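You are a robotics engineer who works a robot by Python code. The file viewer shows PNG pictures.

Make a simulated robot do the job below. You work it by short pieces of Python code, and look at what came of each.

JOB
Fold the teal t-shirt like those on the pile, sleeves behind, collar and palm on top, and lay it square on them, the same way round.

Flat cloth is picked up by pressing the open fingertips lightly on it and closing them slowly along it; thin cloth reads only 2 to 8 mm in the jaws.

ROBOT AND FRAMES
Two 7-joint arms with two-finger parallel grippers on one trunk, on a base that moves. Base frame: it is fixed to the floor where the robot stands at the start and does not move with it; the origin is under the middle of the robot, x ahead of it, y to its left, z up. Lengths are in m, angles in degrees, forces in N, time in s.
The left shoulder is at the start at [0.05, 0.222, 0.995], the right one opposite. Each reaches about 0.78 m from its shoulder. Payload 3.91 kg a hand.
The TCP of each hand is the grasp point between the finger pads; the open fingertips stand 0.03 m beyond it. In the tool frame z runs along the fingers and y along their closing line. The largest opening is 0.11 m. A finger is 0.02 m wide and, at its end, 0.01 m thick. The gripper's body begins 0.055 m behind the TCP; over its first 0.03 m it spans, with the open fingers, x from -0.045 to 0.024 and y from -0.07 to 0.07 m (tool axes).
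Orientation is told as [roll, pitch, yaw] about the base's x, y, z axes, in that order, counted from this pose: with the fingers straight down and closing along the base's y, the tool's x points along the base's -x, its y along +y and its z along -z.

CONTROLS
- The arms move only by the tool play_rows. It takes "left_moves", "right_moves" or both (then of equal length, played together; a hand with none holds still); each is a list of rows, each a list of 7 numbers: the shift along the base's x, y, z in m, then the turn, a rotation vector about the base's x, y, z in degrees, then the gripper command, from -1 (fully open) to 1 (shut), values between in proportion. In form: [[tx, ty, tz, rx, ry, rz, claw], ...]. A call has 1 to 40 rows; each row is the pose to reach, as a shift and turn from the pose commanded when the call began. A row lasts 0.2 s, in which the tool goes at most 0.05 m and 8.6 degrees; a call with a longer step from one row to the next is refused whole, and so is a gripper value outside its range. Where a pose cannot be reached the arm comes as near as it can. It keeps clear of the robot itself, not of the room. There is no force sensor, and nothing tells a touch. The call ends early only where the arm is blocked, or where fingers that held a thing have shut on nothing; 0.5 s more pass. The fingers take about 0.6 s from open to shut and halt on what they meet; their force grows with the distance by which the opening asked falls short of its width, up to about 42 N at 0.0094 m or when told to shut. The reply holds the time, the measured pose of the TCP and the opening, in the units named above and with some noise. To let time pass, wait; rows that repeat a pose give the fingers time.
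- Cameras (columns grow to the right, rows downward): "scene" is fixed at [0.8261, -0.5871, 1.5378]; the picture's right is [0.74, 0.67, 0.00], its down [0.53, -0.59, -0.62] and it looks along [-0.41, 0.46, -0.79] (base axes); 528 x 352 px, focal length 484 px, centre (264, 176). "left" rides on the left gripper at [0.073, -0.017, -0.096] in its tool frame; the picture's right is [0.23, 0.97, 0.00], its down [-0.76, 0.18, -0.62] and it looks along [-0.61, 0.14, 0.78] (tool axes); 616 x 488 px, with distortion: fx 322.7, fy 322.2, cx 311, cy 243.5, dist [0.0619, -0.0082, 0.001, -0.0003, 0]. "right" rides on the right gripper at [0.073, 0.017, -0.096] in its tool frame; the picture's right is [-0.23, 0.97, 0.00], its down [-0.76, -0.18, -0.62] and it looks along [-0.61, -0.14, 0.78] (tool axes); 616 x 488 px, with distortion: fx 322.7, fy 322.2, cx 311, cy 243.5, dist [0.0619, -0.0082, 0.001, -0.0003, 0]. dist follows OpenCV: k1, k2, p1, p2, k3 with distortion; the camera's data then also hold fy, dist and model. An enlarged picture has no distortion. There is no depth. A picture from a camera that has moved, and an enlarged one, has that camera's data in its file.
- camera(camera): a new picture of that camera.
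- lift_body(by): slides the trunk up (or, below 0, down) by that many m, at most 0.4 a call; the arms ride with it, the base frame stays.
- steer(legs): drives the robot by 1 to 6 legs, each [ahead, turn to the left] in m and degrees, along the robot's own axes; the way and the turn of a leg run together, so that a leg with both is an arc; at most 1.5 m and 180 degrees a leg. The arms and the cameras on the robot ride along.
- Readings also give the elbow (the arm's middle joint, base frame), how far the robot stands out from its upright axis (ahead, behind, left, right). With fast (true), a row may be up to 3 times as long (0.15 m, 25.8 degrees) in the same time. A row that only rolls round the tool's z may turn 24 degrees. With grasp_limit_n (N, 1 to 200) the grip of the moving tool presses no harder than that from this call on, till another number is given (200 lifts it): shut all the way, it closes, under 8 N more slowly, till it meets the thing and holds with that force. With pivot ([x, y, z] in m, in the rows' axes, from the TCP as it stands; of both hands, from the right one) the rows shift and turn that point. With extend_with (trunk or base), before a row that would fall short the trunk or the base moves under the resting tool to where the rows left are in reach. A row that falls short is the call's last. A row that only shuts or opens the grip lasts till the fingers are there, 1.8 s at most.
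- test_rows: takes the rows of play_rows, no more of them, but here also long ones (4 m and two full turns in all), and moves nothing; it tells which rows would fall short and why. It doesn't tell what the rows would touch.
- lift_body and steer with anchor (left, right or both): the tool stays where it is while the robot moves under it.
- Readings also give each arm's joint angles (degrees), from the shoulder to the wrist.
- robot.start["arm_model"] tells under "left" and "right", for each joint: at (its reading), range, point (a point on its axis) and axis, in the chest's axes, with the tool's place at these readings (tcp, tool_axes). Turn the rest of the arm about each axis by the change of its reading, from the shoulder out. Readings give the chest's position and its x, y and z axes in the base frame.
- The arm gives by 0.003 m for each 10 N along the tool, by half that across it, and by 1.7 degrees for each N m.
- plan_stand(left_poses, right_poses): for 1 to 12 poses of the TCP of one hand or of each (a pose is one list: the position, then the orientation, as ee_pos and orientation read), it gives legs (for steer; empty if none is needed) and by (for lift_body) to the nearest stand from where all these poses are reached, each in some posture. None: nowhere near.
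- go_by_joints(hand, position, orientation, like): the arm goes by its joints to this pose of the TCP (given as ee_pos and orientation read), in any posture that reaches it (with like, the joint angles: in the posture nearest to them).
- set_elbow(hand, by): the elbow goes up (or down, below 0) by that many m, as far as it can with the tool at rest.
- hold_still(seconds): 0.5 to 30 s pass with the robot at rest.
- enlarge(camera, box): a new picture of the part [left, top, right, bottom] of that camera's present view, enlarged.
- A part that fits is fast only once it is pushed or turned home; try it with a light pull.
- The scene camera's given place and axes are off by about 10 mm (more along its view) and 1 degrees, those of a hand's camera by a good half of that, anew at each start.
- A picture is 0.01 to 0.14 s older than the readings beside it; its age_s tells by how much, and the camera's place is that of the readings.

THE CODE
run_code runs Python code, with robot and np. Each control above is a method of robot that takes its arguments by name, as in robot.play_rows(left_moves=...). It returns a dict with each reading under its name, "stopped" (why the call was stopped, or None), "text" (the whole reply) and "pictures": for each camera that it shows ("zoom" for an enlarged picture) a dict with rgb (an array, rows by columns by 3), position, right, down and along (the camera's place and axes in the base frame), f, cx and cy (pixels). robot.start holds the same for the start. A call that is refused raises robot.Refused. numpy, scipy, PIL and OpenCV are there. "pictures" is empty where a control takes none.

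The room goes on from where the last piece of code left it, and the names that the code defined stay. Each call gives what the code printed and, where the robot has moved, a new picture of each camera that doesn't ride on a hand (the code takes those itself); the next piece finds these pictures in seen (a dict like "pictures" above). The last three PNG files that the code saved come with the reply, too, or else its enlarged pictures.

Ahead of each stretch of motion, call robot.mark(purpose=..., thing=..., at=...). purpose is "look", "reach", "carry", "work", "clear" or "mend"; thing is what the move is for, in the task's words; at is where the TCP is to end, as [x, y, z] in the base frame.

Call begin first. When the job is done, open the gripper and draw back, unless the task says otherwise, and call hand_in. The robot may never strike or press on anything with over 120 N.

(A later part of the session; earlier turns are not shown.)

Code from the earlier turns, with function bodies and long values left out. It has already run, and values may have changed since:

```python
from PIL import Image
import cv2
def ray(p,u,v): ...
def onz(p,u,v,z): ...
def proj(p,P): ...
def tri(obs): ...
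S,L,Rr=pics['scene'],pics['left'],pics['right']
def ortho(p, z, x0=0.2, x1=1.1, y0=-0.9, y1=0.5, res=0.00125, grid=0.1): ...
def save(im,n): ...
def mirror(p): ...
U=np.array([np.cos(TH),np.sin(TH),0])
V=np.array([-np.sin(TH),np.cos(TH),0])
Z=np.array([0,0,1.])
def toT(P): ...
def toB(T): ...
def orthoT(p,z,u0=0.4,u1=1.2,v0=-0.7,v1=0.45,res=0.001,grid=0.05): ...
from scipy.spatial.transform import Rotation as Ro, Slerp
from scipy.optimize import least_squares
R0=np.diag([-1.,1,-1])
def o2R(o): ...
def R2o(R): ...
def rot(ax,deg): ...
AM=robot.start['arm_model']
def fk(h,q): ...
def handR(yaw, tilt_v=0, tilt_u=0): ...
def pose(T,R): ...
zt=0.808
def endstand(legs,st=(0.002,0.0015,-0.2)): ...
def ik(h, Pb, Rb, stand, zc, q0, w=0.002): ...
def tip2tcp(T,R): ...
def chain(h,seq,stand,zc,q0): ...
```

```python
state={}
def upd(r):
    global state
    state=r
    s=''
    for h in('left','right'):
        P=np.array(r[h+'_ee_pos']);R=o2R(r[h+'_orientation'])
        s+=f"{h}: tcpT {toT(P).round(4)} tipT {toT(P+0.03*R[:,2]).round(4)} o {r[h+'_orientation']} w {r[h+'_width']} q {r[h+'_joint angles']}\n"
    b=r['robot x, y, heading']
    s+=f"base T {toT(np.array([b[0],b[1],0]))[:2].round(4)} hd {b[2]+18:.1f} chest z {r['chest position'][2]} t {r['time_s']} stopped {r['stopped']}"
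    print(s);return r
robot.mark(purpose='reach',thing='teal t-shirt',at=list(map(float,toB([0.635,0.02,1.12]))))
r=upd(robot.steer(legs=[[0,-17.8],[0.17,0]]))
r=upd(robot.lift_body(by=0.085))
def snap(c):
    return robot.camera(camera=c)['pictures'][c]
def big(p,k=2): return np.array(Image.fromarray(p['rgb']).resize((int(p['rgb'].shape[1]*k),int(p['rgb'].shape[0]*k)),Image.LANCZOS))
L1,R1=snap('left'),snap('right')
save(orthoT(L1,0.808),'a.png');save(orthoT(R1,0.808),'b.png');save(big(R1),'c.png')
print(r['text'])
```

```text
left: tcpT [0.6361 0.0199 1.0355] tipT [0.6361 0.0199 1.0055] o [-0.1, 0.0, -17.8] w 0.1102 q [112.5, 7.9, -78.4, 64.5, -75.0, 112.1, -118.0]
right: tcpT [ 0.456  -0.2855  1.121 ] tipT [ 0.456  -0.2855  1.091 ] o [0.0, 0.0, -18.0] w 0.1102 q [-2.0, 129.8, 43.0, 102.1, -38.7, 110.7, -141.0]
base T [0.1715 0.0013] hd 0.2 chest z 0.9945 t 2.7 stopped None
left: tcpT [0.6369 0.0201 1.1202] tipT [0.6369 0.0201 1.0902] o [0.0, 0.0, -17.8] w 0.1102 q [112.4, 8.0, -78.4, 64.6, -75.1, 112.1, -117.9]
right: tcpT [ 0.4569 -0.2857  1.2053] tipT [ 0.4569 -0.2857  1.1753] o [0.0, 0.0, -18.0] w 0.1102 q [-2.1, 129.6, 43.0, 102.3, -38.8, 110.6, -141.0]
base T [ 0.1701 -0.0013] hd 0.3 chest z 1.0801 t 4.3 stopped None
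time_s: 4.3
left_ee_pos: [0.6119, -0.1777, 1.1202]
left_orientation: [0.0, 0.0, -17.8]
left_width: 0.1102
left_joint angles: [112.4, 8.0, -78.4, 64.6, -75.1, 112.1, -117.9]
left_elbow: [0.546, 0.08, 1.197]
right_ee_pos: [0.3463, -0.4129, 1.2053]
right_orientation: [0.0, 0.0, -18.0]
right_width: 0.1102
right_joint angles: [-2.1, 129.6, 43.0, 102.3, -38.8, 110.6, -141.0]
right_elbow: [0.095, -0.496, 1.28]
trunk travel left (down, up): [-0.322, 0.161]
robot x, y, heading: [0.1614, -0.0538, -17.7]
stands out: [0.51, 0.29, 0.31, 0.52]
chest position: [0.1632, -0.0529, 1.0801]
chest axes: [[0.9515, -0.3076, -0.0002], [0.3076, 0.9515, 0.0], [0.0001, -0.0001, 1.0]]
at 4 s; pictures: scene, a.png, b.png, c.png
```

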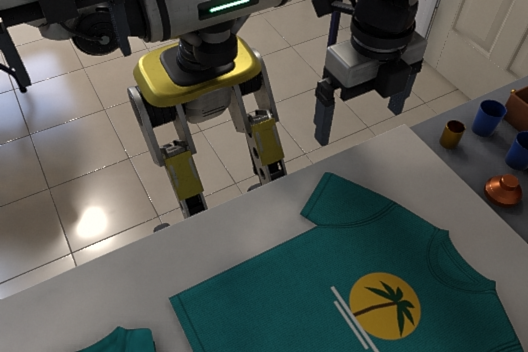

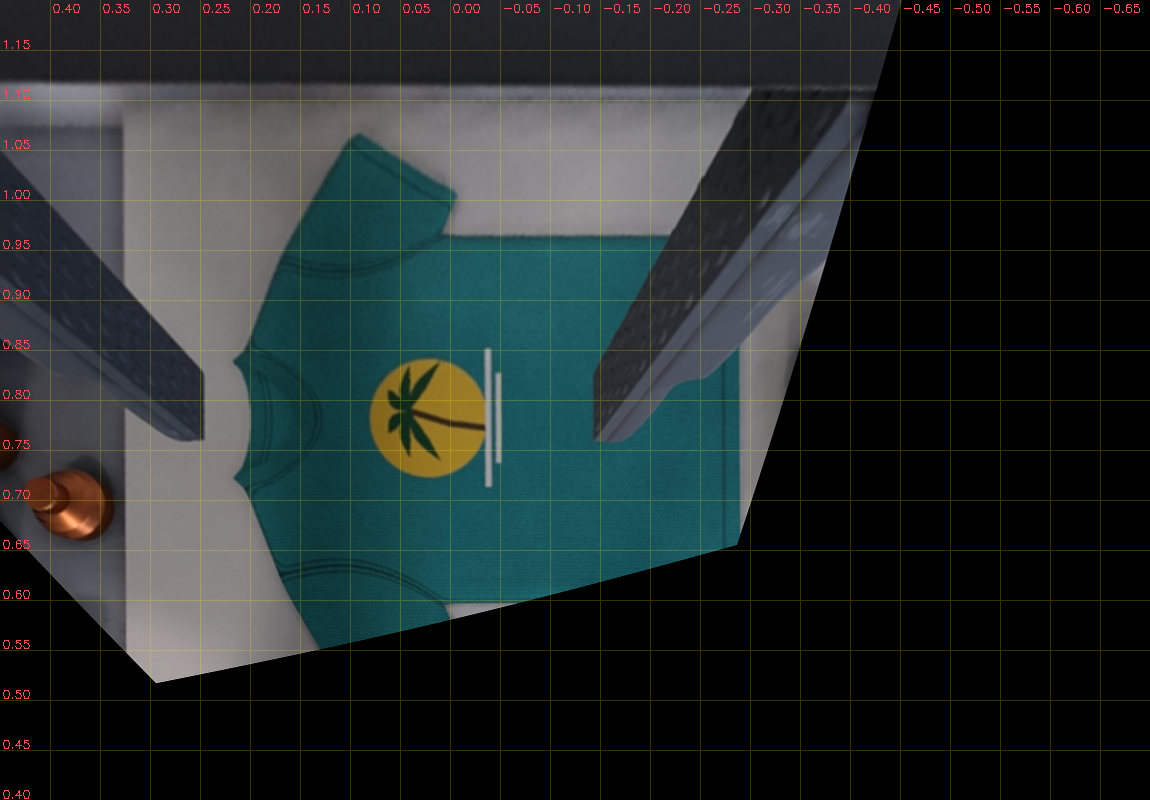

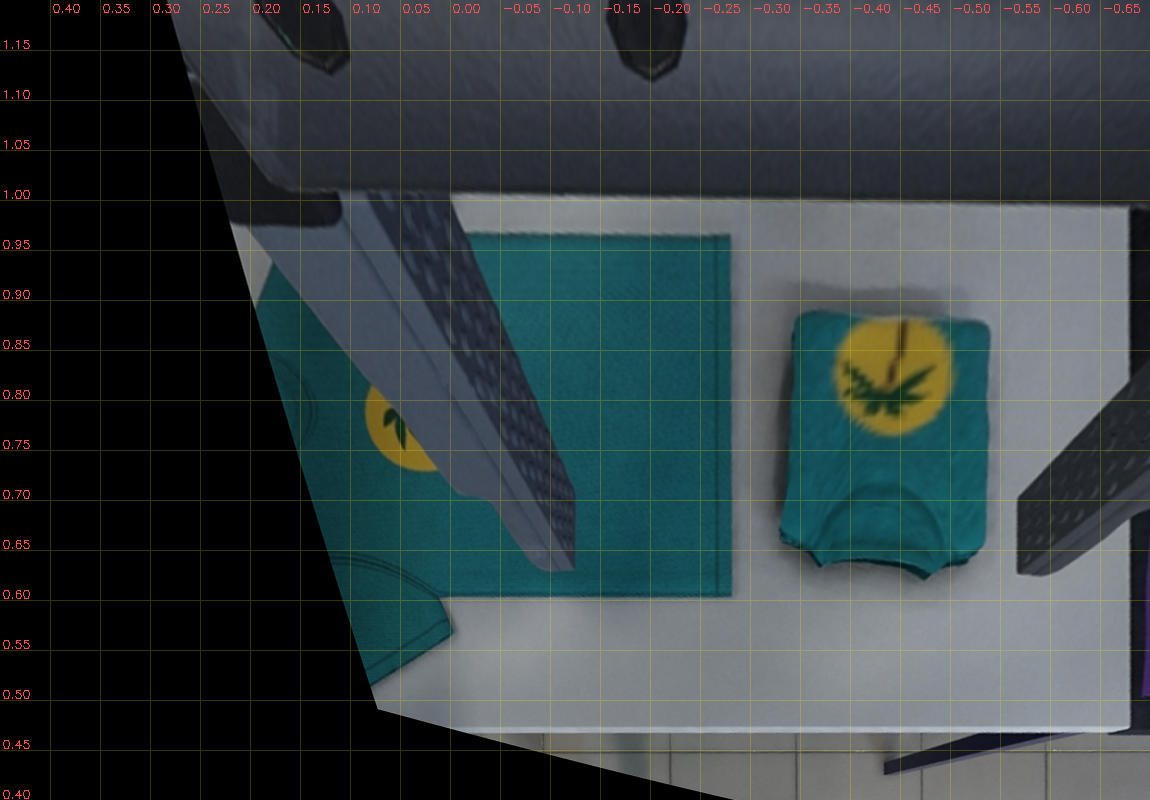

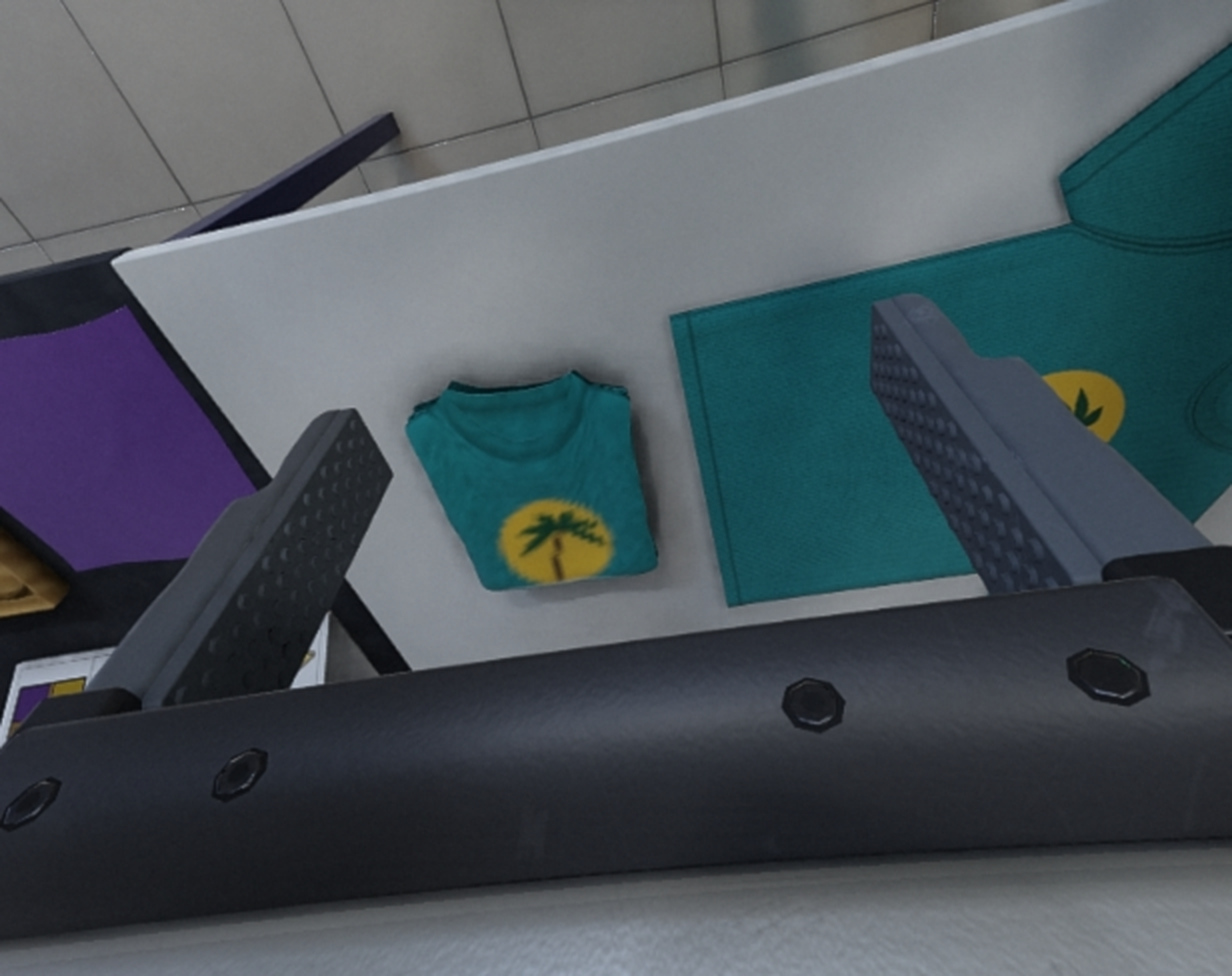

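```python
zp=robot.enlarge(camera='right',box=[190,170,345,305])['pictures']['zoom']
zc_=robot.enlarge(camera='right',box=[0,230,190,380])['pictures']['zoom']
save(big(zp,1.5),'a.png');save(zc_['rgb'],'b.png')
save(orthoT(zp,0.835,0.58,0.92,-0.58,-0.28,0.0004,0.02),'c.png')
stand=(0.17,0,0.3)
for seed in ([100,45,100,100,80,88,-35],[100,45,-100,100,-80,88,-35],[100,45,100,100,-80,88,-35],[100,45,-100,100,80,88,-35]):
    print(seed);chain('right',[('pre',[0.685,-0.263,1.0],handR(-90)),('pinch',[0.685,-0.263,zt],handR(-90)),('lay',[0.54,-0.263,zt],handR(-90,-30))],stand,1.08,seed)
```

```text
[100, 45, 100, 100, 80, 88, -35]
  right pre      err   62 margin    0 [145. -23. 143. 115.  87.  48. 172.] elbow [ 0.4  -0.12  1.3 ]
  right pinch    err   38 margin    0 [120. -22. 147. 108. 103.  39. 172.] elbow [ 0.47 -0.12  1.2 ]
  right lay      err   17 margin    0 [124. -23. 147. 141. 134.  59. 141.] elbow [ 0.46 -0.11  1.22]
[100, 45, -100, 100, -80, 88, -35]
  right pre      err    0 margin   19 [ 117.   41. -106.   76.  -71.   96.  -57.] elbow [ 0.44 -0.4   1.18]
  right pinch    err    0 margin   34 [ 89.  45. -99.  82. -89.  81. -53.] elbow [ 0.45 -0.42  1.07]
  right lay      err    0 margin    2 [  57.   79.  -78.  142. -138.   71.  -19.] elbow [ 0.29 -0.51  1.04]
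[100, 45, 100, 100, -80, 88, -35]
  right pre      err    0 margin    4 [ 135.  -19.  142.   76.   40.   77. -120.] elbow [ 0.43 -0.13  1.27]
  right pinch    err    0 margin    2 [ 116.  -20.  145.   82.   52.   54. -127.] elbow [ 0.48 -0.13  1.19]
  right lay      err   38 margin    0 [ 131.  -23.  147.  126.   92.   43. -172.] elbow [ 0.44 -0.11  1.25]
[100, 45, -100, 100, 80, 88, -35]
  right pre      err    0 margin   20 [ 118.   41. -109.   76.  -70.   95.  -57.] elbow [ 0.43 -0.4   1.19]
  right pinch    err    0 margin   34 [ 90.  45. -99.  82. -89.  81. -53.] elbow [ 0.45 -0.42  1.07]
  right lay      err    0 margin    2 [  57.   79.  -78.  142. -138.   71.  -19.] elbow [ 0.29 -0.51  1.04]
at 4 s; pictures: a.png, b.png, c.png
```

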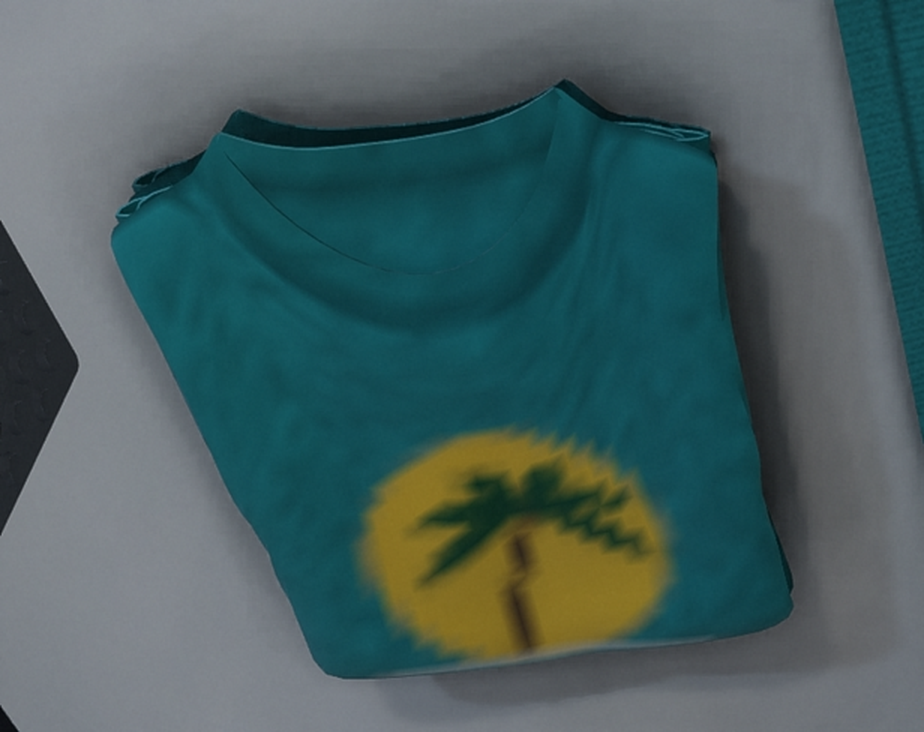

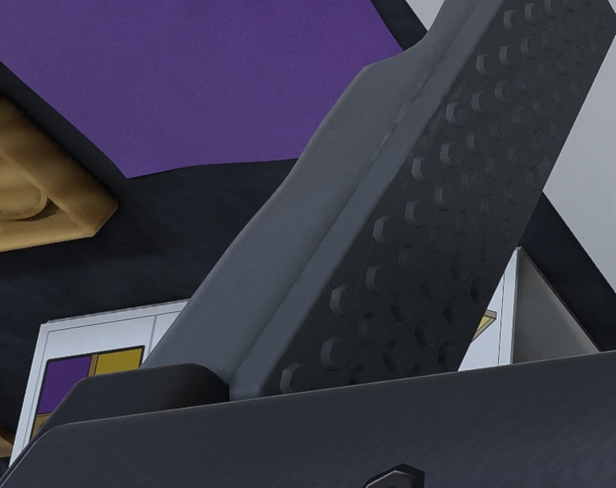

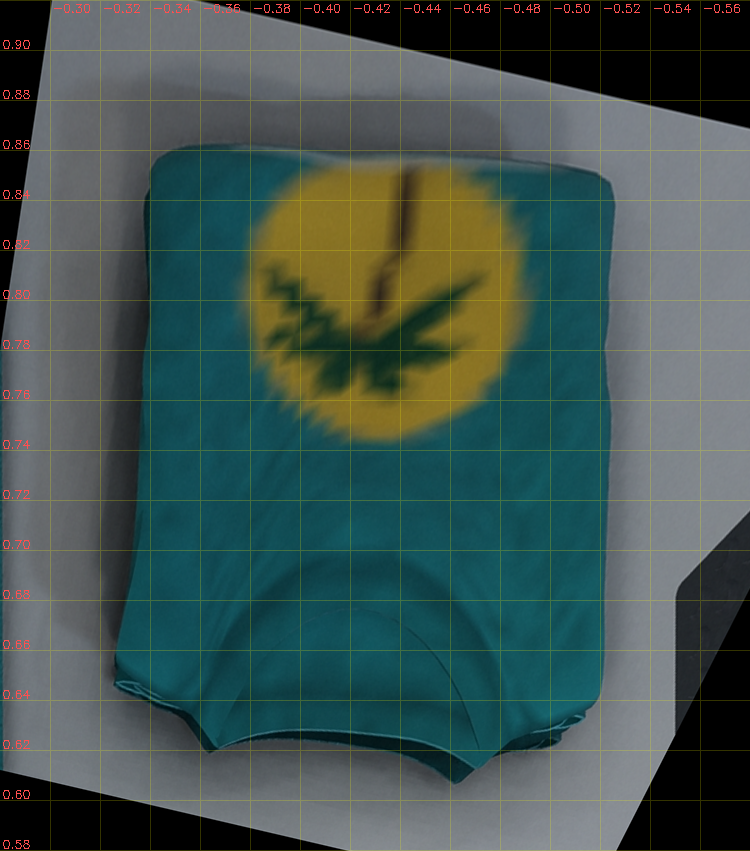

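```python
cmd={}
def sync(hs=('left','right')):
    for h in hs:
        cmd[h]=[np.array(state[h+'_ee_pos']),o2R(state[h+'_orientation']),cmd[h][2] if h in cmd else 0.11]
sync()
def tipT(h): return toT(cmd[h][0]+0.03*cmd[h][1][:,2])
def mkrows(h,traj):
    P0,Rc,_=cmd[h];rows=[]
    for T,R,w in traj:
        P=tip2tcp(T,R)
        rows.append([*map(float,P-P0),*map(float,np.degrees(Ro.from_matrix(R@Rc.T).as_rotvec())),float(np.clip(1-2*w/0.11,-1,1))])
    return rows
def ease(n,k=0.25):
    t=np.linspace(0,1,2001);v=np.minimum(1,np.minimum(t,1-t)/k+0.15);s=np.cumsum(v);s=(s-s[0])/(s[-1]-s[0])
    return np.interp(np.arange(1,n+1)/n,t,s)
def seg(a,b,n,e=True):
    sl=Slerp([0,1],Ro.from_matrix([a[1],b[1]]))
    return [(np.array(a[0])*(1-s)+np.array(b[0])*s,sl(s).as_matrix(),a[2]*(1-s)+b[2]*s) for s in (ease(n) if e else np.arange(1,n+1)/n)]
def cur(h): return (tipT(h),cmd[h][1],cmd[h][2])
def play(L=None,R=None,test=False,**kw):
    a={}
    if L is not None: a['left_moves']=mkrows('left',L)
    if R is not None: a['right_moves']=mkrows('right',R)
    if test:
        r=robot.test_rows(**a);print(r['text']);return r
    r=robot.play_rows(**a,**kw);upd(r)
    for h,t in(('left',L),('right',R)):
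        if t is not None:
            T,Rm,w=t[-1];cmd[h]=[tip2tcp(T,Rm),Rm,w]
            e=np.array(r[h+'_ee_pos'])-cmd[h][0]
            print(' ',h,'error T mm',(toT(e)*1000).round(1))
    if r['stopped']: print(r['text'])
    return r
Lt=seg(cur('left'),([0.69,0.172,0.93],handR(90),0.05),15)
play(L=Lt,test=True)
robot.mark(purpose='reach',thing='teal t-shirt, near shoulder',at=list(map(float,tip2tcp(*Lt[-1][:2]))))
r=play(L=Lt)
Rg=handR(-90);Pg=tip2tcp([0.69,-0.263,1.02],Rg)
robot.mark(purpose='reach',thing='teal t-shirt, hem',at=list(map(float,Pg)))
r=upd(robot.go_by_joints(hand='right',position=list(map(float,Pg)),orientation=list(map(float,R2o(Rg))),like=[117,41,-106,76,-71,96,-57]))
cmd['right']=[Pg,Rg,0.11]
L2,R2=snap('left'),snap('right')
save(big(L2),'a.png');save(big(R2),'b.png')
```

```text
every row is in reach
left: tcpT [0.6899 0.1716 0.9601] tipT [0.6899 0.1717 0.9301] o [0.1, -0.1, 72.2] w 0.051 q [107.5, 31.6, -104.5, 79.1, -74.4, 88.1, -44.6]
right: tcpT [ 0.4569 -0.2855  1.2059] tipT [ 0.4569 -0.2855  1.1759] o [0.0, 0.0, -18.0] w 0.1102 q [-2.0, 129.7, 43.0, 102.3, -38.8, 110.6, -141.0]
base T [ 0.1701 -0.0013] hd 0.3 chest z 1.0803 t 7.8 stopped None
  left error T mm [-0.1 -0.4  0.1]
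left: tcpT [0.6896 0.1717 0.9602] tipT [0.6895 0.1718 0.9302] o [0.1, -0.1, 72.1] w 0.051 q [107.7, 31.6, -104.5, 79.2, -74.4, 88.1, -44.6]
right: tcpT [ 0.6903 -0.2628  1.05  ] tipT [ 0.6902 -0.2628  1.02  ] o [-0.2, 0.0, -107.8] w 0.1102 q [116.2, 39.5, -102.8, 71.9, -72.1, 100.4, -58.3]
base T [ 0.1701 -0.0013] hd 0.3 chest z 1.0797 t 12.9 stopped None
at 13 s; pictures: scene, a.png, b.png
```

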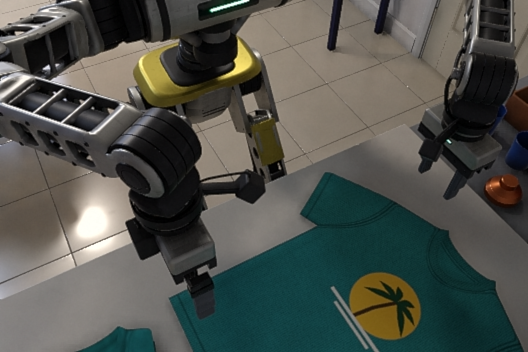

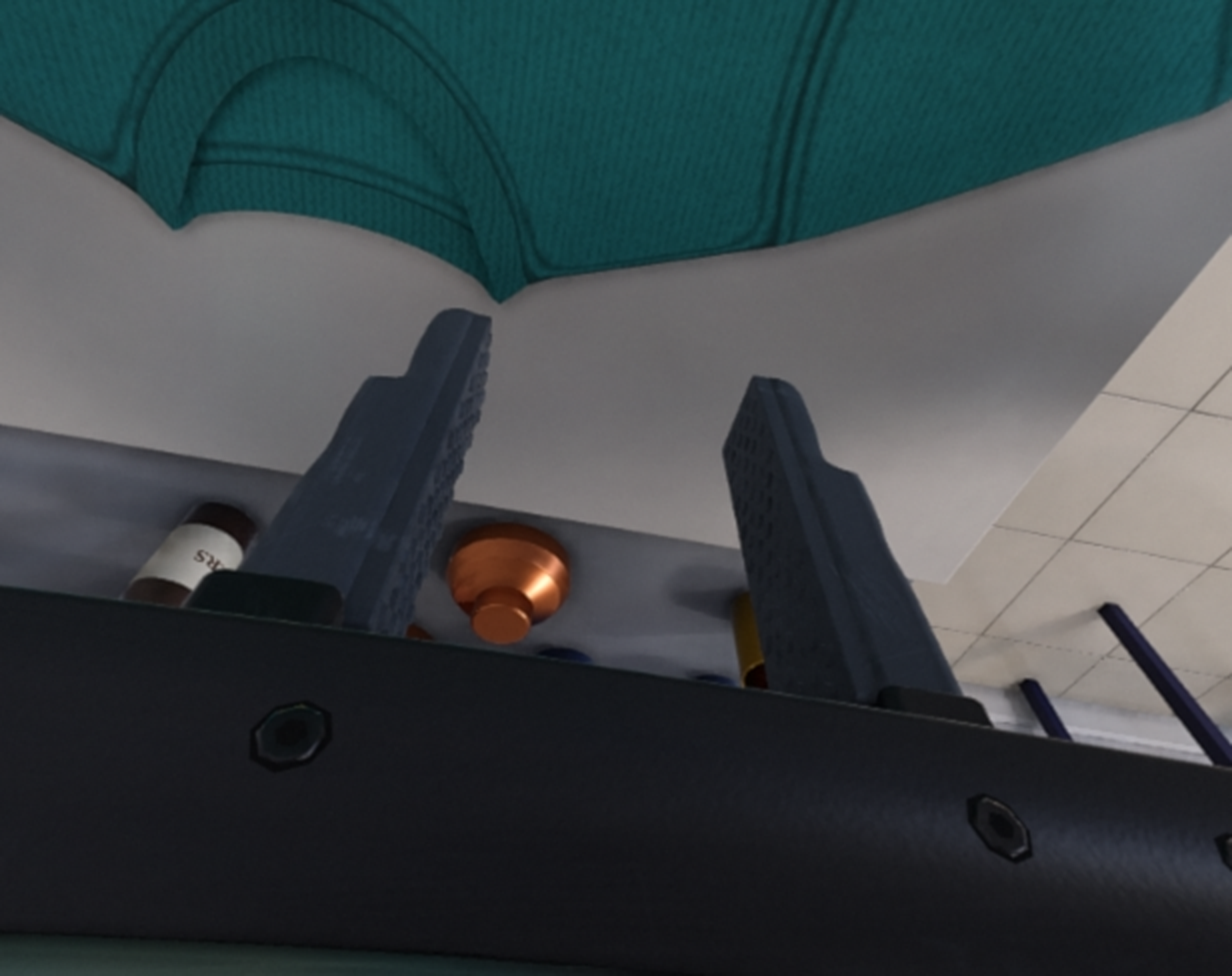

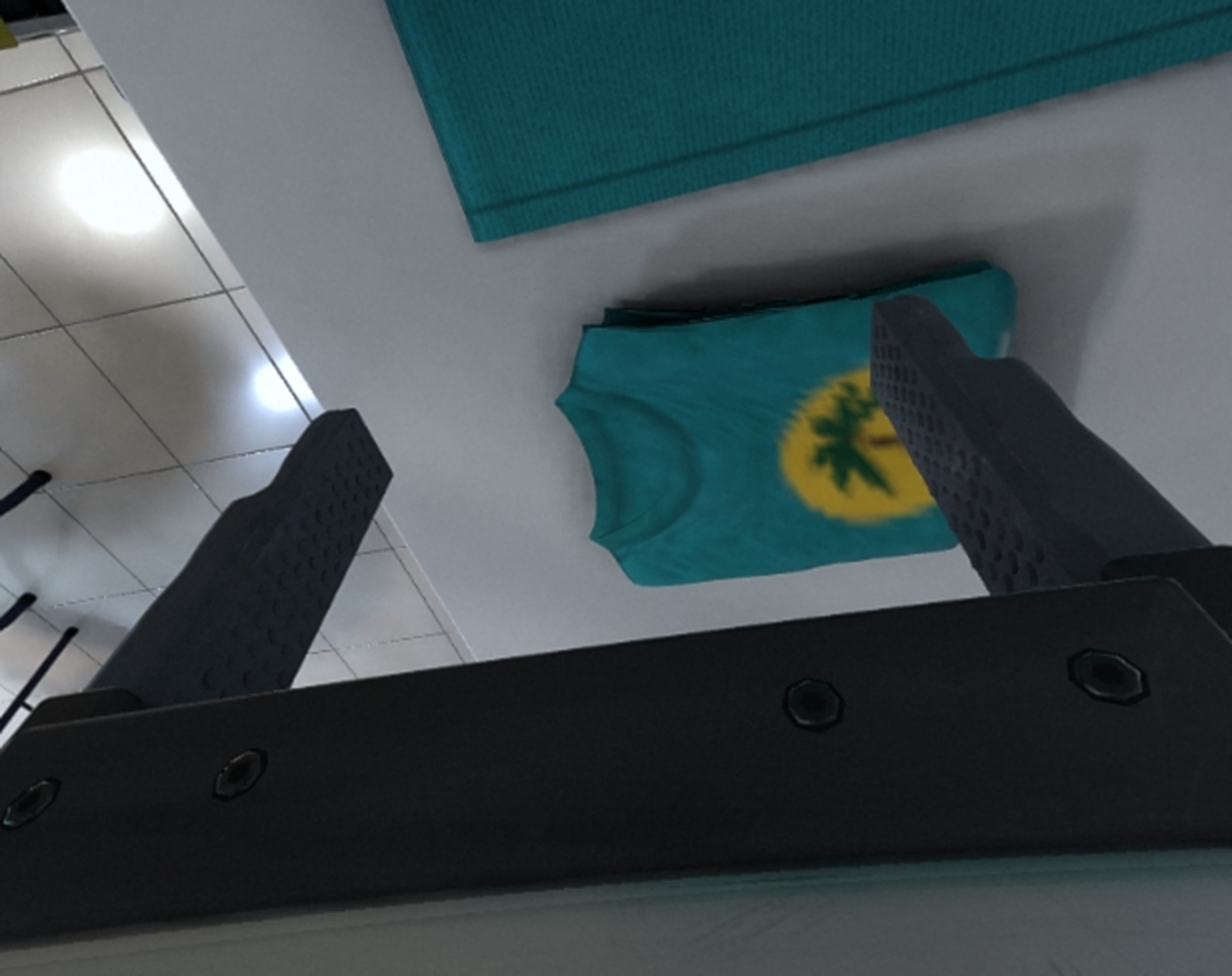

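```python
views={'S':('scene',S),'L0':('left',L),'L1':('left',L1),'L2':('left',L2),'R0':('right',Rr),'R1':('right',R1),'R2':('right',R2)}
def b1(u,v): return tuple(proj(L1,toB([u,v,0.808]))*2)
obs={'sl1':{'S':(601,428),'L0':(162,211),'R0':(828,455),'R1':(1059,176)},
 'pit':{'S':(634,452),'L0':(188,288),'R0':(833,491),'R1':(1071,224)},
 'hemN':{'S':(339,596),'R0':(472,466),'R1':(670,316),'R2':(477,242)},
 'colN':{'S':(897,462),'L0':(476,584),'L1':b1(0.7225,0.2168),'L2':(501,302)},
 'colF':{'S':(990,563),'L1':b1(0.8395,0.217),'L2':(175,230)},
 'bar':{'S':(665,573),'R0':(750,586),'L1':b1(0.7135,-0.038)},
 'seam':{'S':(793,405),'L0':(472,466),'L1':b1(0.622,0.170),'L2':(777,247)},
 'sl2':{'S':(654,344),'L0':(421,209)},
 'hemF':{'R1':(729,607)}}
# check sheet of patches
tiles=[]
for n,o in obs.items():
    row=[]
    for k in views:
        if k in o:
            p=views[k][1];T=toT(onz(p,o[k][0]/2,o[k][1]/2,0.808))
            im=orthoT(p,0.808,T[0]-.025,T[0]+.025,T[1]-.025,T[1]+.025,0.0004,0)[:124,:124].copy()
            im=np.clip(im*1.6,0,255).astype(np.uint8)
            cv2.drawMarker(im,(62,62),(255,0,0),0,8,1);cv2.putText(im,n+' '+k,(2,10),0,0.35,(255,255,0),1)
        else: im=np.zeros((124,124,3),np.uint8)
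        row.append(im)
    tiles.append(np.hstack(row))
save(np.vstack(tiles),'a.png')
def toolcam(p,P,R): return P,R
for h,p in(('left',L2),('right',R2)):
    P,R,_=cmd[h];w=state[h+'_width']
    print(h,[(proj(p,P+R@np.array([x,y,0.03]))*2).round(0) for y in(-w/2,w/2) for x in(0.01,-0.01)])
```

```text
left [array([509., 336.]), array([498., 415.]), array([739., 385.]), array([711., 456.])]
right [array([374., 408.]), array([412., 476.]), array([879., 303.]), array([877., 388.])]
at 13 s; pictures: a.png
```

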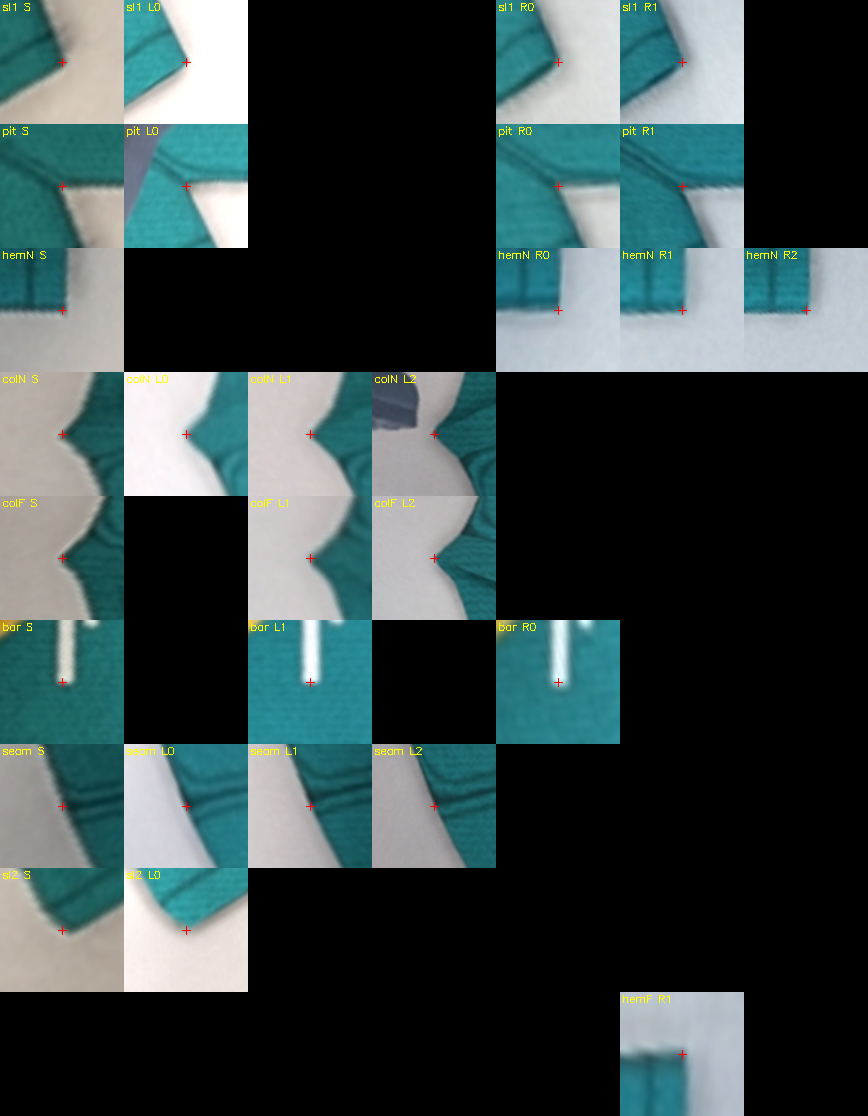

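```python
def adj(p,c):
    B=np.array([p['right'],p['down'],p['along']]).T
    u_,s_,vt=np.linalg.svd(B);B=u_@vt
    q=dict(p);q['position']=np.array(p['position'])+B@c[:3]
    B2=B@Ro.from_rotvec(c[3:]).as_matrix()
    q['right'],q['down'],q['along']=B2.T
    return q
views['ZP']=('right',zp)
obs3={'pcL':{'ZP':(556/1.5*2,86/1.5*2),'R2':(555,403)},'pcR':{'ZP':(222/1.5*2,133/1.5*2),'R2':(589,538)},'psL':{'ZP':(710/1.5*2,141/1.5*2),'R2':(583,325)},
      'tL':{'L0':(836,378),'L2':(948,583),'S':(812,250)}}
fing=[('L2','left',0.051,(0.01,-1),(491,320)),('L2','left',0.051,(0.01,1),(754,377)),('L2','left',0.051,(-0.01,1),(723,452)),
      ('L2','left',0.1102,(0.01,-1),(330,283)),('L2','left',0.1102,(-0.01,-1),(333,372)),('L2','left',0.1102,(0.01,1),(890,407)),('L2','left',0.1102,(-0.01,1),(848,474)),
      ('R2','right',0.1102,(0.01,-1),(355,408)),('R2','right',0.1102,(-0.01,-1),(393,473)),('R2','right',0.1102,(0.01,1),(872,305)),('R2','right',0.1102,(-0.01,1),(871,388))]
tool2={h:(np.array(state[h+'_ee_pos']),o2R(state[h+'_orientation'])) for h in('left','right')}
names=[n for n in obs];n3=list(obs3)
def unpack(x):
    C={'scene':x[0:6],'left':x[6:12],'right':x[12:18]};zs=x[18];g=x[19:22]
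    pts={n:np.r_[x[22+2*i:24+2*i],zs] for i,n in enumerate(names)};o=22+2*len(names)
    pts.update({n:x[o+3*i:o+3*i+3] for i,n in enumerate(n3)})
    return C,zs,g,pts
def res(x,wf=1):
    C,zs,g,pts=unpack(x);r=[]
    for n,o in {**obs,**obs3}.items():
        for k,uv in o.items():
            c,p=views[k];r+=list((proj(adj(p,C[c]),pts[n])*2-uv)/(6 if k=='ZP' else 1.5))
    for k,h,w,(xx,sy),uv in fing:
        P,R=tool2[h];X=P+R@np.array([xx+np.sign(xx)*g[0],sy*(w/2+g[1]),0.03+g[2]])
        r+=list(wf*(proj(adj(views[k][1],C[h]),X)*2-uv)/3)
    r+=list(g/0.001)
    r+=list(C['scene']/np.r_[.008,.008,.015,[np.radians(.8)]*3])
    for h in('left','right'): r+=list(C[h]/np.r_[[.004]*3,[np.radians(.5)]*3])
    return np.array(r)
x0=np.r_[np.zeros(18),0.808,0,0,0]
for n in names: k,uv=list(obs[n].items())[0];x0=np.r_[x0,onz(views[k][1],uv[0]/2,uv[1]/2,0.808)[:2]]
for n in n3: k,uv=list(obs3[n].items())[0];x0=np.r_[x0,onz(views[k][1],uv[0]/2,uv[1]/2,0.83)]
for wf in (0,1):
    s=least_squares(res,x0,args=(wf,));C,zs,g,pts=unpack(s.x)
    cov=np.linalg.inv(s.jac.T@s.jac)
    print('cost',s.cost,len(s.fun),'zs',zs,np.sqrt(cov[18,18]),'g',g)
    for c in C: print(c,(C[c][:3]*1000).round(1),np.degrees(C[c][3:]).round(2))
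    for n in pts: print(n,toT(pts[n]).round(4))
print(s.fun.round(1))
```

```text
cost 16.066835748963168 119 zs 0.8077324104158353 0.002978432593052575 g [-1.22998414e-22 -2.79975705e-23 -9.06765356e-23]
scene [ -2.6  -3.7 -29.2] [ 0.46 -0.73 -1.5 ]
left [3.  3.3 8.4] [ 0.16 -0.29 -0.13]
right [ 0.1  3.4 -0.2] [ 0.04 -0.05 -0.83]
sl1 [ 0.566  -0.0067  0.8077]
pit [0.6006 0.0079 0.8077]
hemN [ 0.6058 -0.2836  0.8077]
colN [0.7258 0.2149 0.8077]
colF [0.8411 0.2158 0.8077]
bar [ 0.7177 -0.035   0.8077]
seam [0.6284 0.1705 0.8077]
sl2 [0.5024 0.0926 0.8077]
hemF [ 0.9671 -0.2777  0.8077]
pcL [ 0.6249 -0.3697  0.8331]
pcR [ 0.6184 -0.474   0.8341]
psL [ 0.6524 -0.3276  0.8337]
tL [0.4692 0.322  0.8028]
cost 22.10351968771657 119 zs 0.8032021576752223 0.0016361741101242916 g [-0.00056494  0.00088754 -0.00050665]
scene [ -2.2  -1.2 -26.8] [ 0.41 -0.73 -1.61]
left [ 0.3  0.9 11.9] [ 0.11  0.1  -0.11]
right [ 4.6 -0.5  1. ] [-0.18 -0.5  -0.88]
sl1 [ 0.5669 -0.0061  0.8032]
pit [0.6016 0.0085 0.8032]
hemN [ 0.607  -0.2834  0.8032]
colN [0.7265 0.2159 0.8032]
colF [0.8417 0.2171 0.8032]
bar [ 0.7188 -0.0345  0.8032]
seam [0.6291 0.1711 0.8032]
sl2 [0.5035 0.0927 0.8032]
hemF [ 0.97   -0.2789  0.8032]
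pcL [ 0.6261 -0.3702  0.828 ]
pcR [ 0.6192 -0.4751  0.8295]
psL [ 0.6539 -0.3279  0.8282]
tL [0.4695 0.322  0.7995]
[ 0.   0.8  0.7 -0.6 -0.5  0.2  0.1  0.3 -0.1 -1.  -1.   1.  -0.2  0.1
  0.5 -0.8  0.5 -0.6  0.1  0.6 -0.3  0.3 -0.2  0.4  0.5  0.2 -0.1  0.3
 -0.6 -1.  -0.1  0.3  0.6  0.2  0.2 -0.9 -0.1 -0.1 -0.1  0.9 -0.4 -0.6
  0.7 -0.2 -0.1 -0.3  0.2 -0.8  0.1  1.4  0.5  0.  -0.9  0.3  0.3  0.2
 -0.  -0.  -0.2  0.2 -0.1 -0.1 -0.1  0.1 -0.1 -0.1  0.3 -0.2  0.1  0.2
  0.2  0.4 -0.2 -0.4 -0.7 -0.6  0.4  0.1 -0.2 -0.1  0.  -0.4 -0.6  0.1
  0.   0.5 -0.4 -0.7  0.1  0.4  0.3 -0.1  0.1 -0.   0.3  0.   0.  -0.4
 -0.6  0.9 -0.5 -0.3 -0.1 -1.8  0.5 -0.9 -2.   0.1  0.2  3.   0.2  0.2
 -0.2  1.2 -0.1  0.2 -0.4 -1.  -1.8]
at 13 s; pictures: none, as the robot has not moved
```

```python
CAL=C
def csnap(c): return adj(snap(c),CAL[c])
def multi(h,keys):
    # keys: list of (T,R,w,n)
    a=cur(h);out=[]
    for T,R,w,n in keys:
        b=(np.array(T,float),R,w);out+=seg(a,b,n);a=b
    return out
from scipy.interpolate import PchipInterpolator
def path(h,keys):
    # smooth path through keys (T,R,w,n): no stop at the keys
    a=cur(h);ts=np.r_[0,np.cumsum([k[3] for k in keys])]
    Rr0=a[1]
    Y=[np.r_[a[0],0,0,0,a[2]]]+[np.r_[k[0],Ro.from_matrix(k[1]@Rr0.T).as_rotvec(),k[2]] for k in keys]
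    f=PchipInterpolator(np.r_[-1,ts,ts[-1]+1],np.array([Y[0]]+Y+[Y[-1]]))
    return [(y[:3],Ro.from_rotvec(y[3:6]).as_matrix()@Rr0,y[6]) for y in f(np.arange(1,ts[-1]+1))]
pL=np.array([0.692,0.172,0.800]);pR=np.array([0.696,-0.266,0.800])
Lt=path('left',[(pL+[0,0,.014],handR(90),0.05,8),(pL,handR(90),0.05,4)])
Rt=path('right',[(pR+[0,0,.014],handR(-90),0.05,8),(pR,handR(-90),0.05,4)])
robot.mark(purpose='reach',thing='teal t-shirt, near fold line',at=list(map(float,tip2tcp(*Lt[-1][:2]))))
r=play(L=Lt,R=Rt)
L3,R3=csnap('left'),csnap('right')
save(big(L3,1.5),'a.png');save(big(R3,1.5),'b.png')
```

```text
left: tcpT [0.6916 0.1718 0.8326] tipT [0.6917 0.1719 0.8026] o [-0.3, -0.1, 72.1] w 0.05 q [94.7, 31.0, -108.7, 79.3, -83.0, 74.8, -43.3]
right: tcpT [ 0.6963 -0.266   0.8324] tipT [ 0.6963 -0.266   0.8024] o [0.1, 0.0, -107.9] w 0.0496 q [95.2, 42.0, -109.7, 77.9, -82.6, 75.0, -55.8]
base T [ 0.1701 -0.0013] hd 0.3 chest z 1.0795 t 15.9 stopped None
  left error T mm [-0.4 -0.2  2.6]
  right error T mm [0.3 0.  2.4]
at 16 s; pictures: scene, a.png, b.png
```

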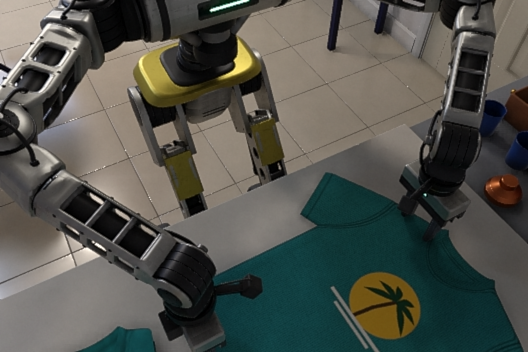

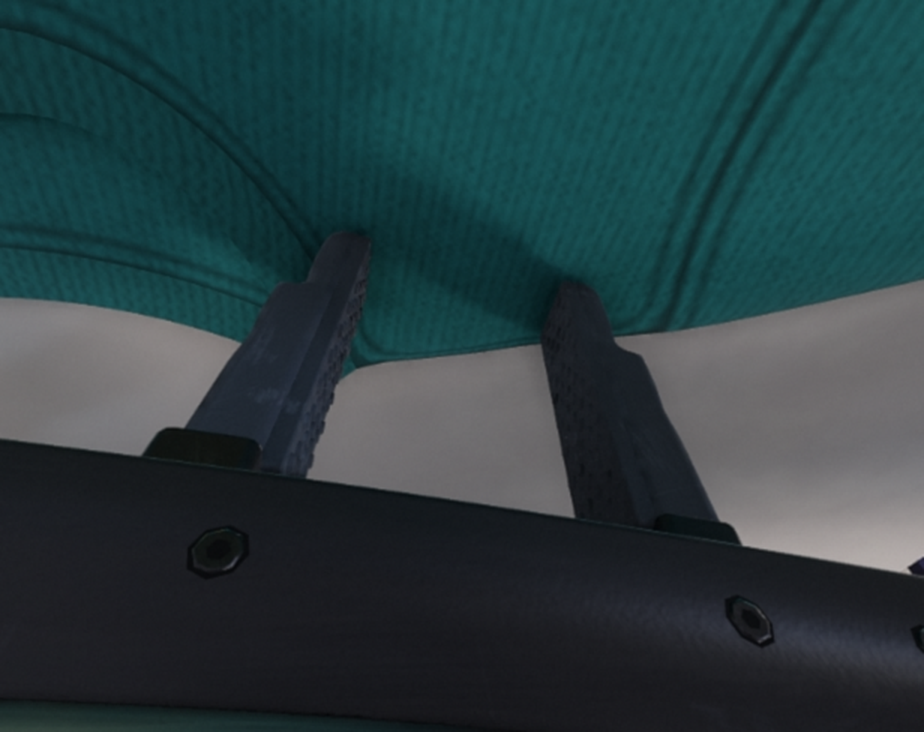

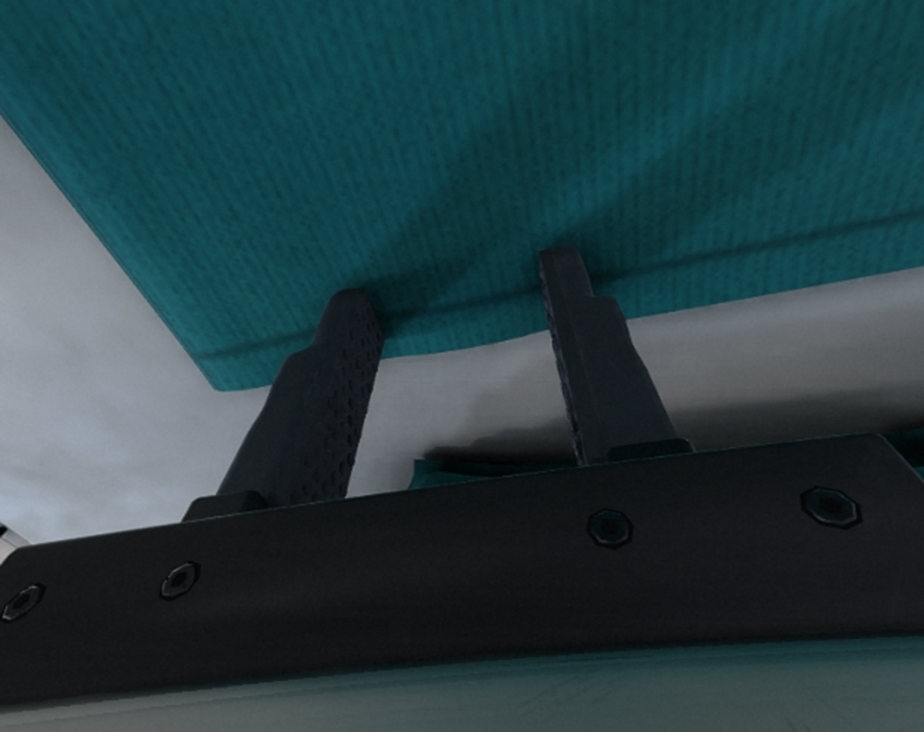

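```python
robot.mark(purpose='work',thing='teal t-shirt, pinch near fold line',at=list(map(float,cmd['left'][0])))
ws=[0.043,0.036,0.029,0.022,0.015,0.008,0.0,0.0]
Lt=[(pL,handR(90),w) for w in ws];Rt=[(pR,handR(-90),w) for w in ws]
r=play(L=Lt,R=Rt)
L4,R4=csnap('left'),csnap('right')
save(big(L4,1.5),'a.png');save(big(R4,1.5),'b.png')
```

```text
left: tcpT [0.6914 0.1714 0.8328] tipT [0.6916 0.1715 0.8028] o [-0.4, -0.1, 72.3] w 0.0044 q [94.8, 31.1, -108.7, 79.5, -83.2, 74.7, -42.9]
right: tcpT [ 0.6964 -0.2656  0.8326] tipT [ 0.6964 -0.2655  0.8026] o [0.1, 0.2, -107.8] w 0.0041 q [95.2, 42.1, -109.6, 78.0, -82.5, 74.9, -55.9]
base T [ 0.1701 -0.0013] hd 0.3 chest z 1.0794 t 42.1 stopped None
  left error T mm [-0.6 -0.6  2.8]
  right error T mm [0.4 0.4 2.6]
at 42 s; pictures: scene, a.png, b.png
```

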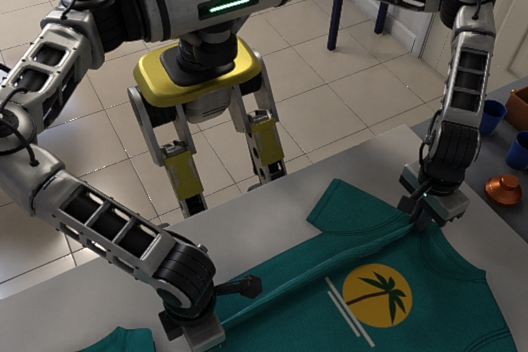

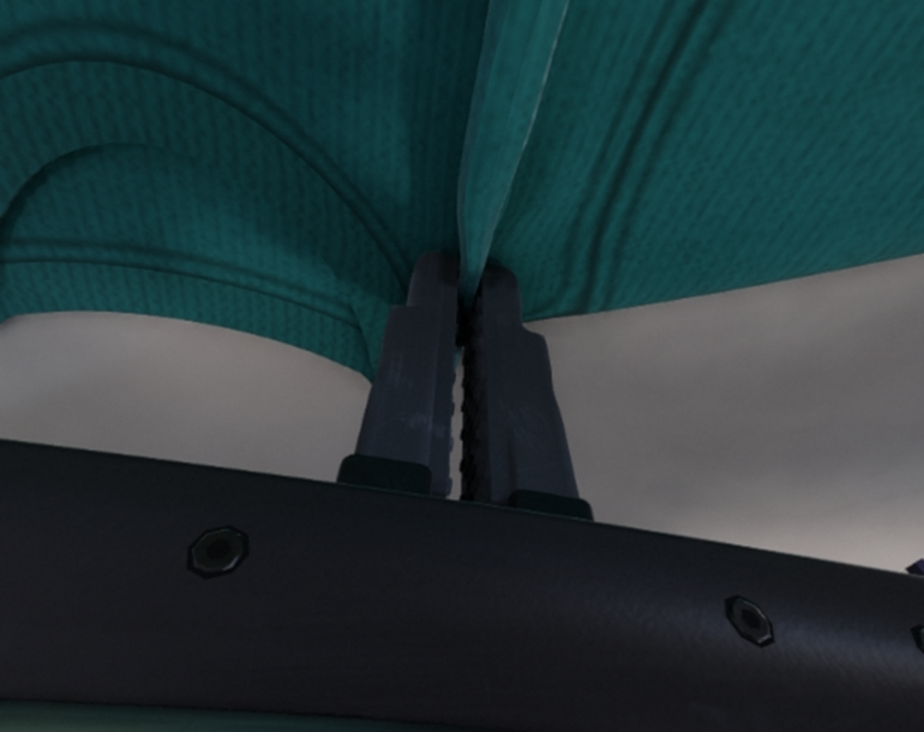

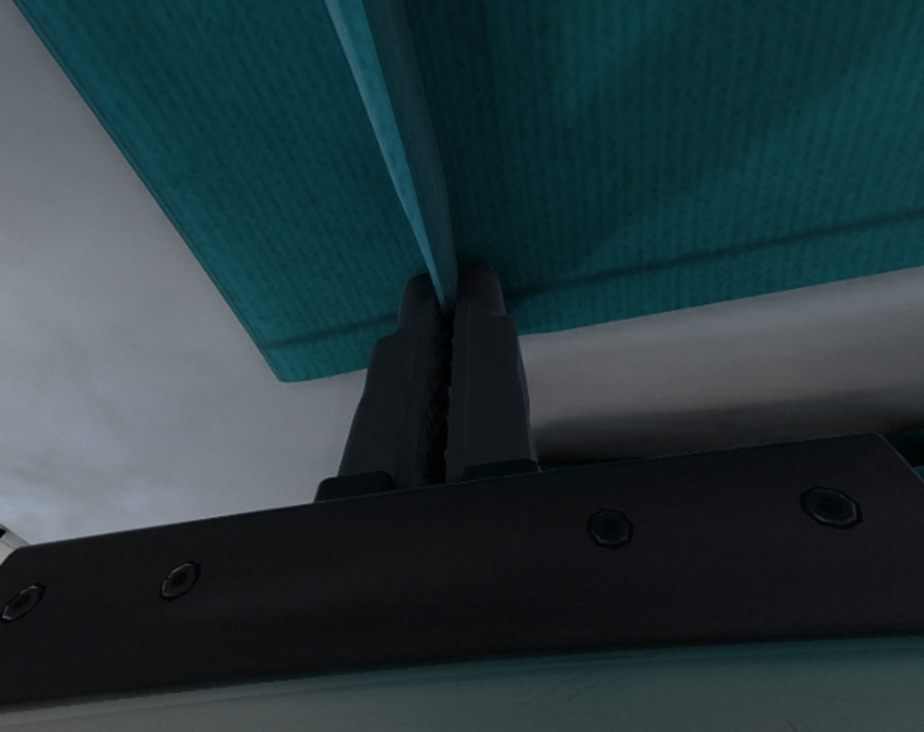

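```python
uL=np.array([0.765,0.174,0.99]);uR=np.array([0.767,-0.268,0.99])
Lt=path('left',[(pL+[0.012,0.001,.05],handR(90,-3),0,4),(uL,handR(90,-15),0,8)])
Rt=path('right',[(pR+[0.012,-0.001,.05],handR(-90,-3),0,4),(uR,handR(-90,-15),0,8)])
play(L=Lt,R=Rt,test=True)
robot.mark(purpose='work',thing='teal t-shirt, fold near side behind',at=list(map(float,tip2tcp(*Lt[-1][:2]))))
r=play(L=Lt,R=Rt)
L5,R5,S5=csnap('left'),csnap('right'),csnap('scene')
save(big(L5,1.5),'a.png');save(big(R5,1.5),'b.png');save(big(S5,2),'c.png')
```

```text
every row is in reach
left: tcpT [0.7566 0.1734 1.02  ] tipT [0.7644 0.1734 0.991 ] o [-15.0, 0.1, 72.0] w 0.0044 q [111.1, 27.8, -102.3, 69.4, -81.4, 83.1, -49.6]
right: tcpT [ 0.759  -0.2675  1.0183] tipT [ 0.7668 -0.2675  0.9893] o [15.0, 0.0, -107.9] w 0.0037 q [111.0, 38.6, -102.6, 69.0, -82.4, 83.5, -60.5]
base T [ 0.1701 -0.0013] hd 0.3 chest z 1.08 t 45.0 stopped None
  left error T mm [-0.6 -0.6  1. ]
  right error T mm [-0.2  0.5 -0.7]
at 45 s; pictures: scene, a.png, b.png, c.png
```

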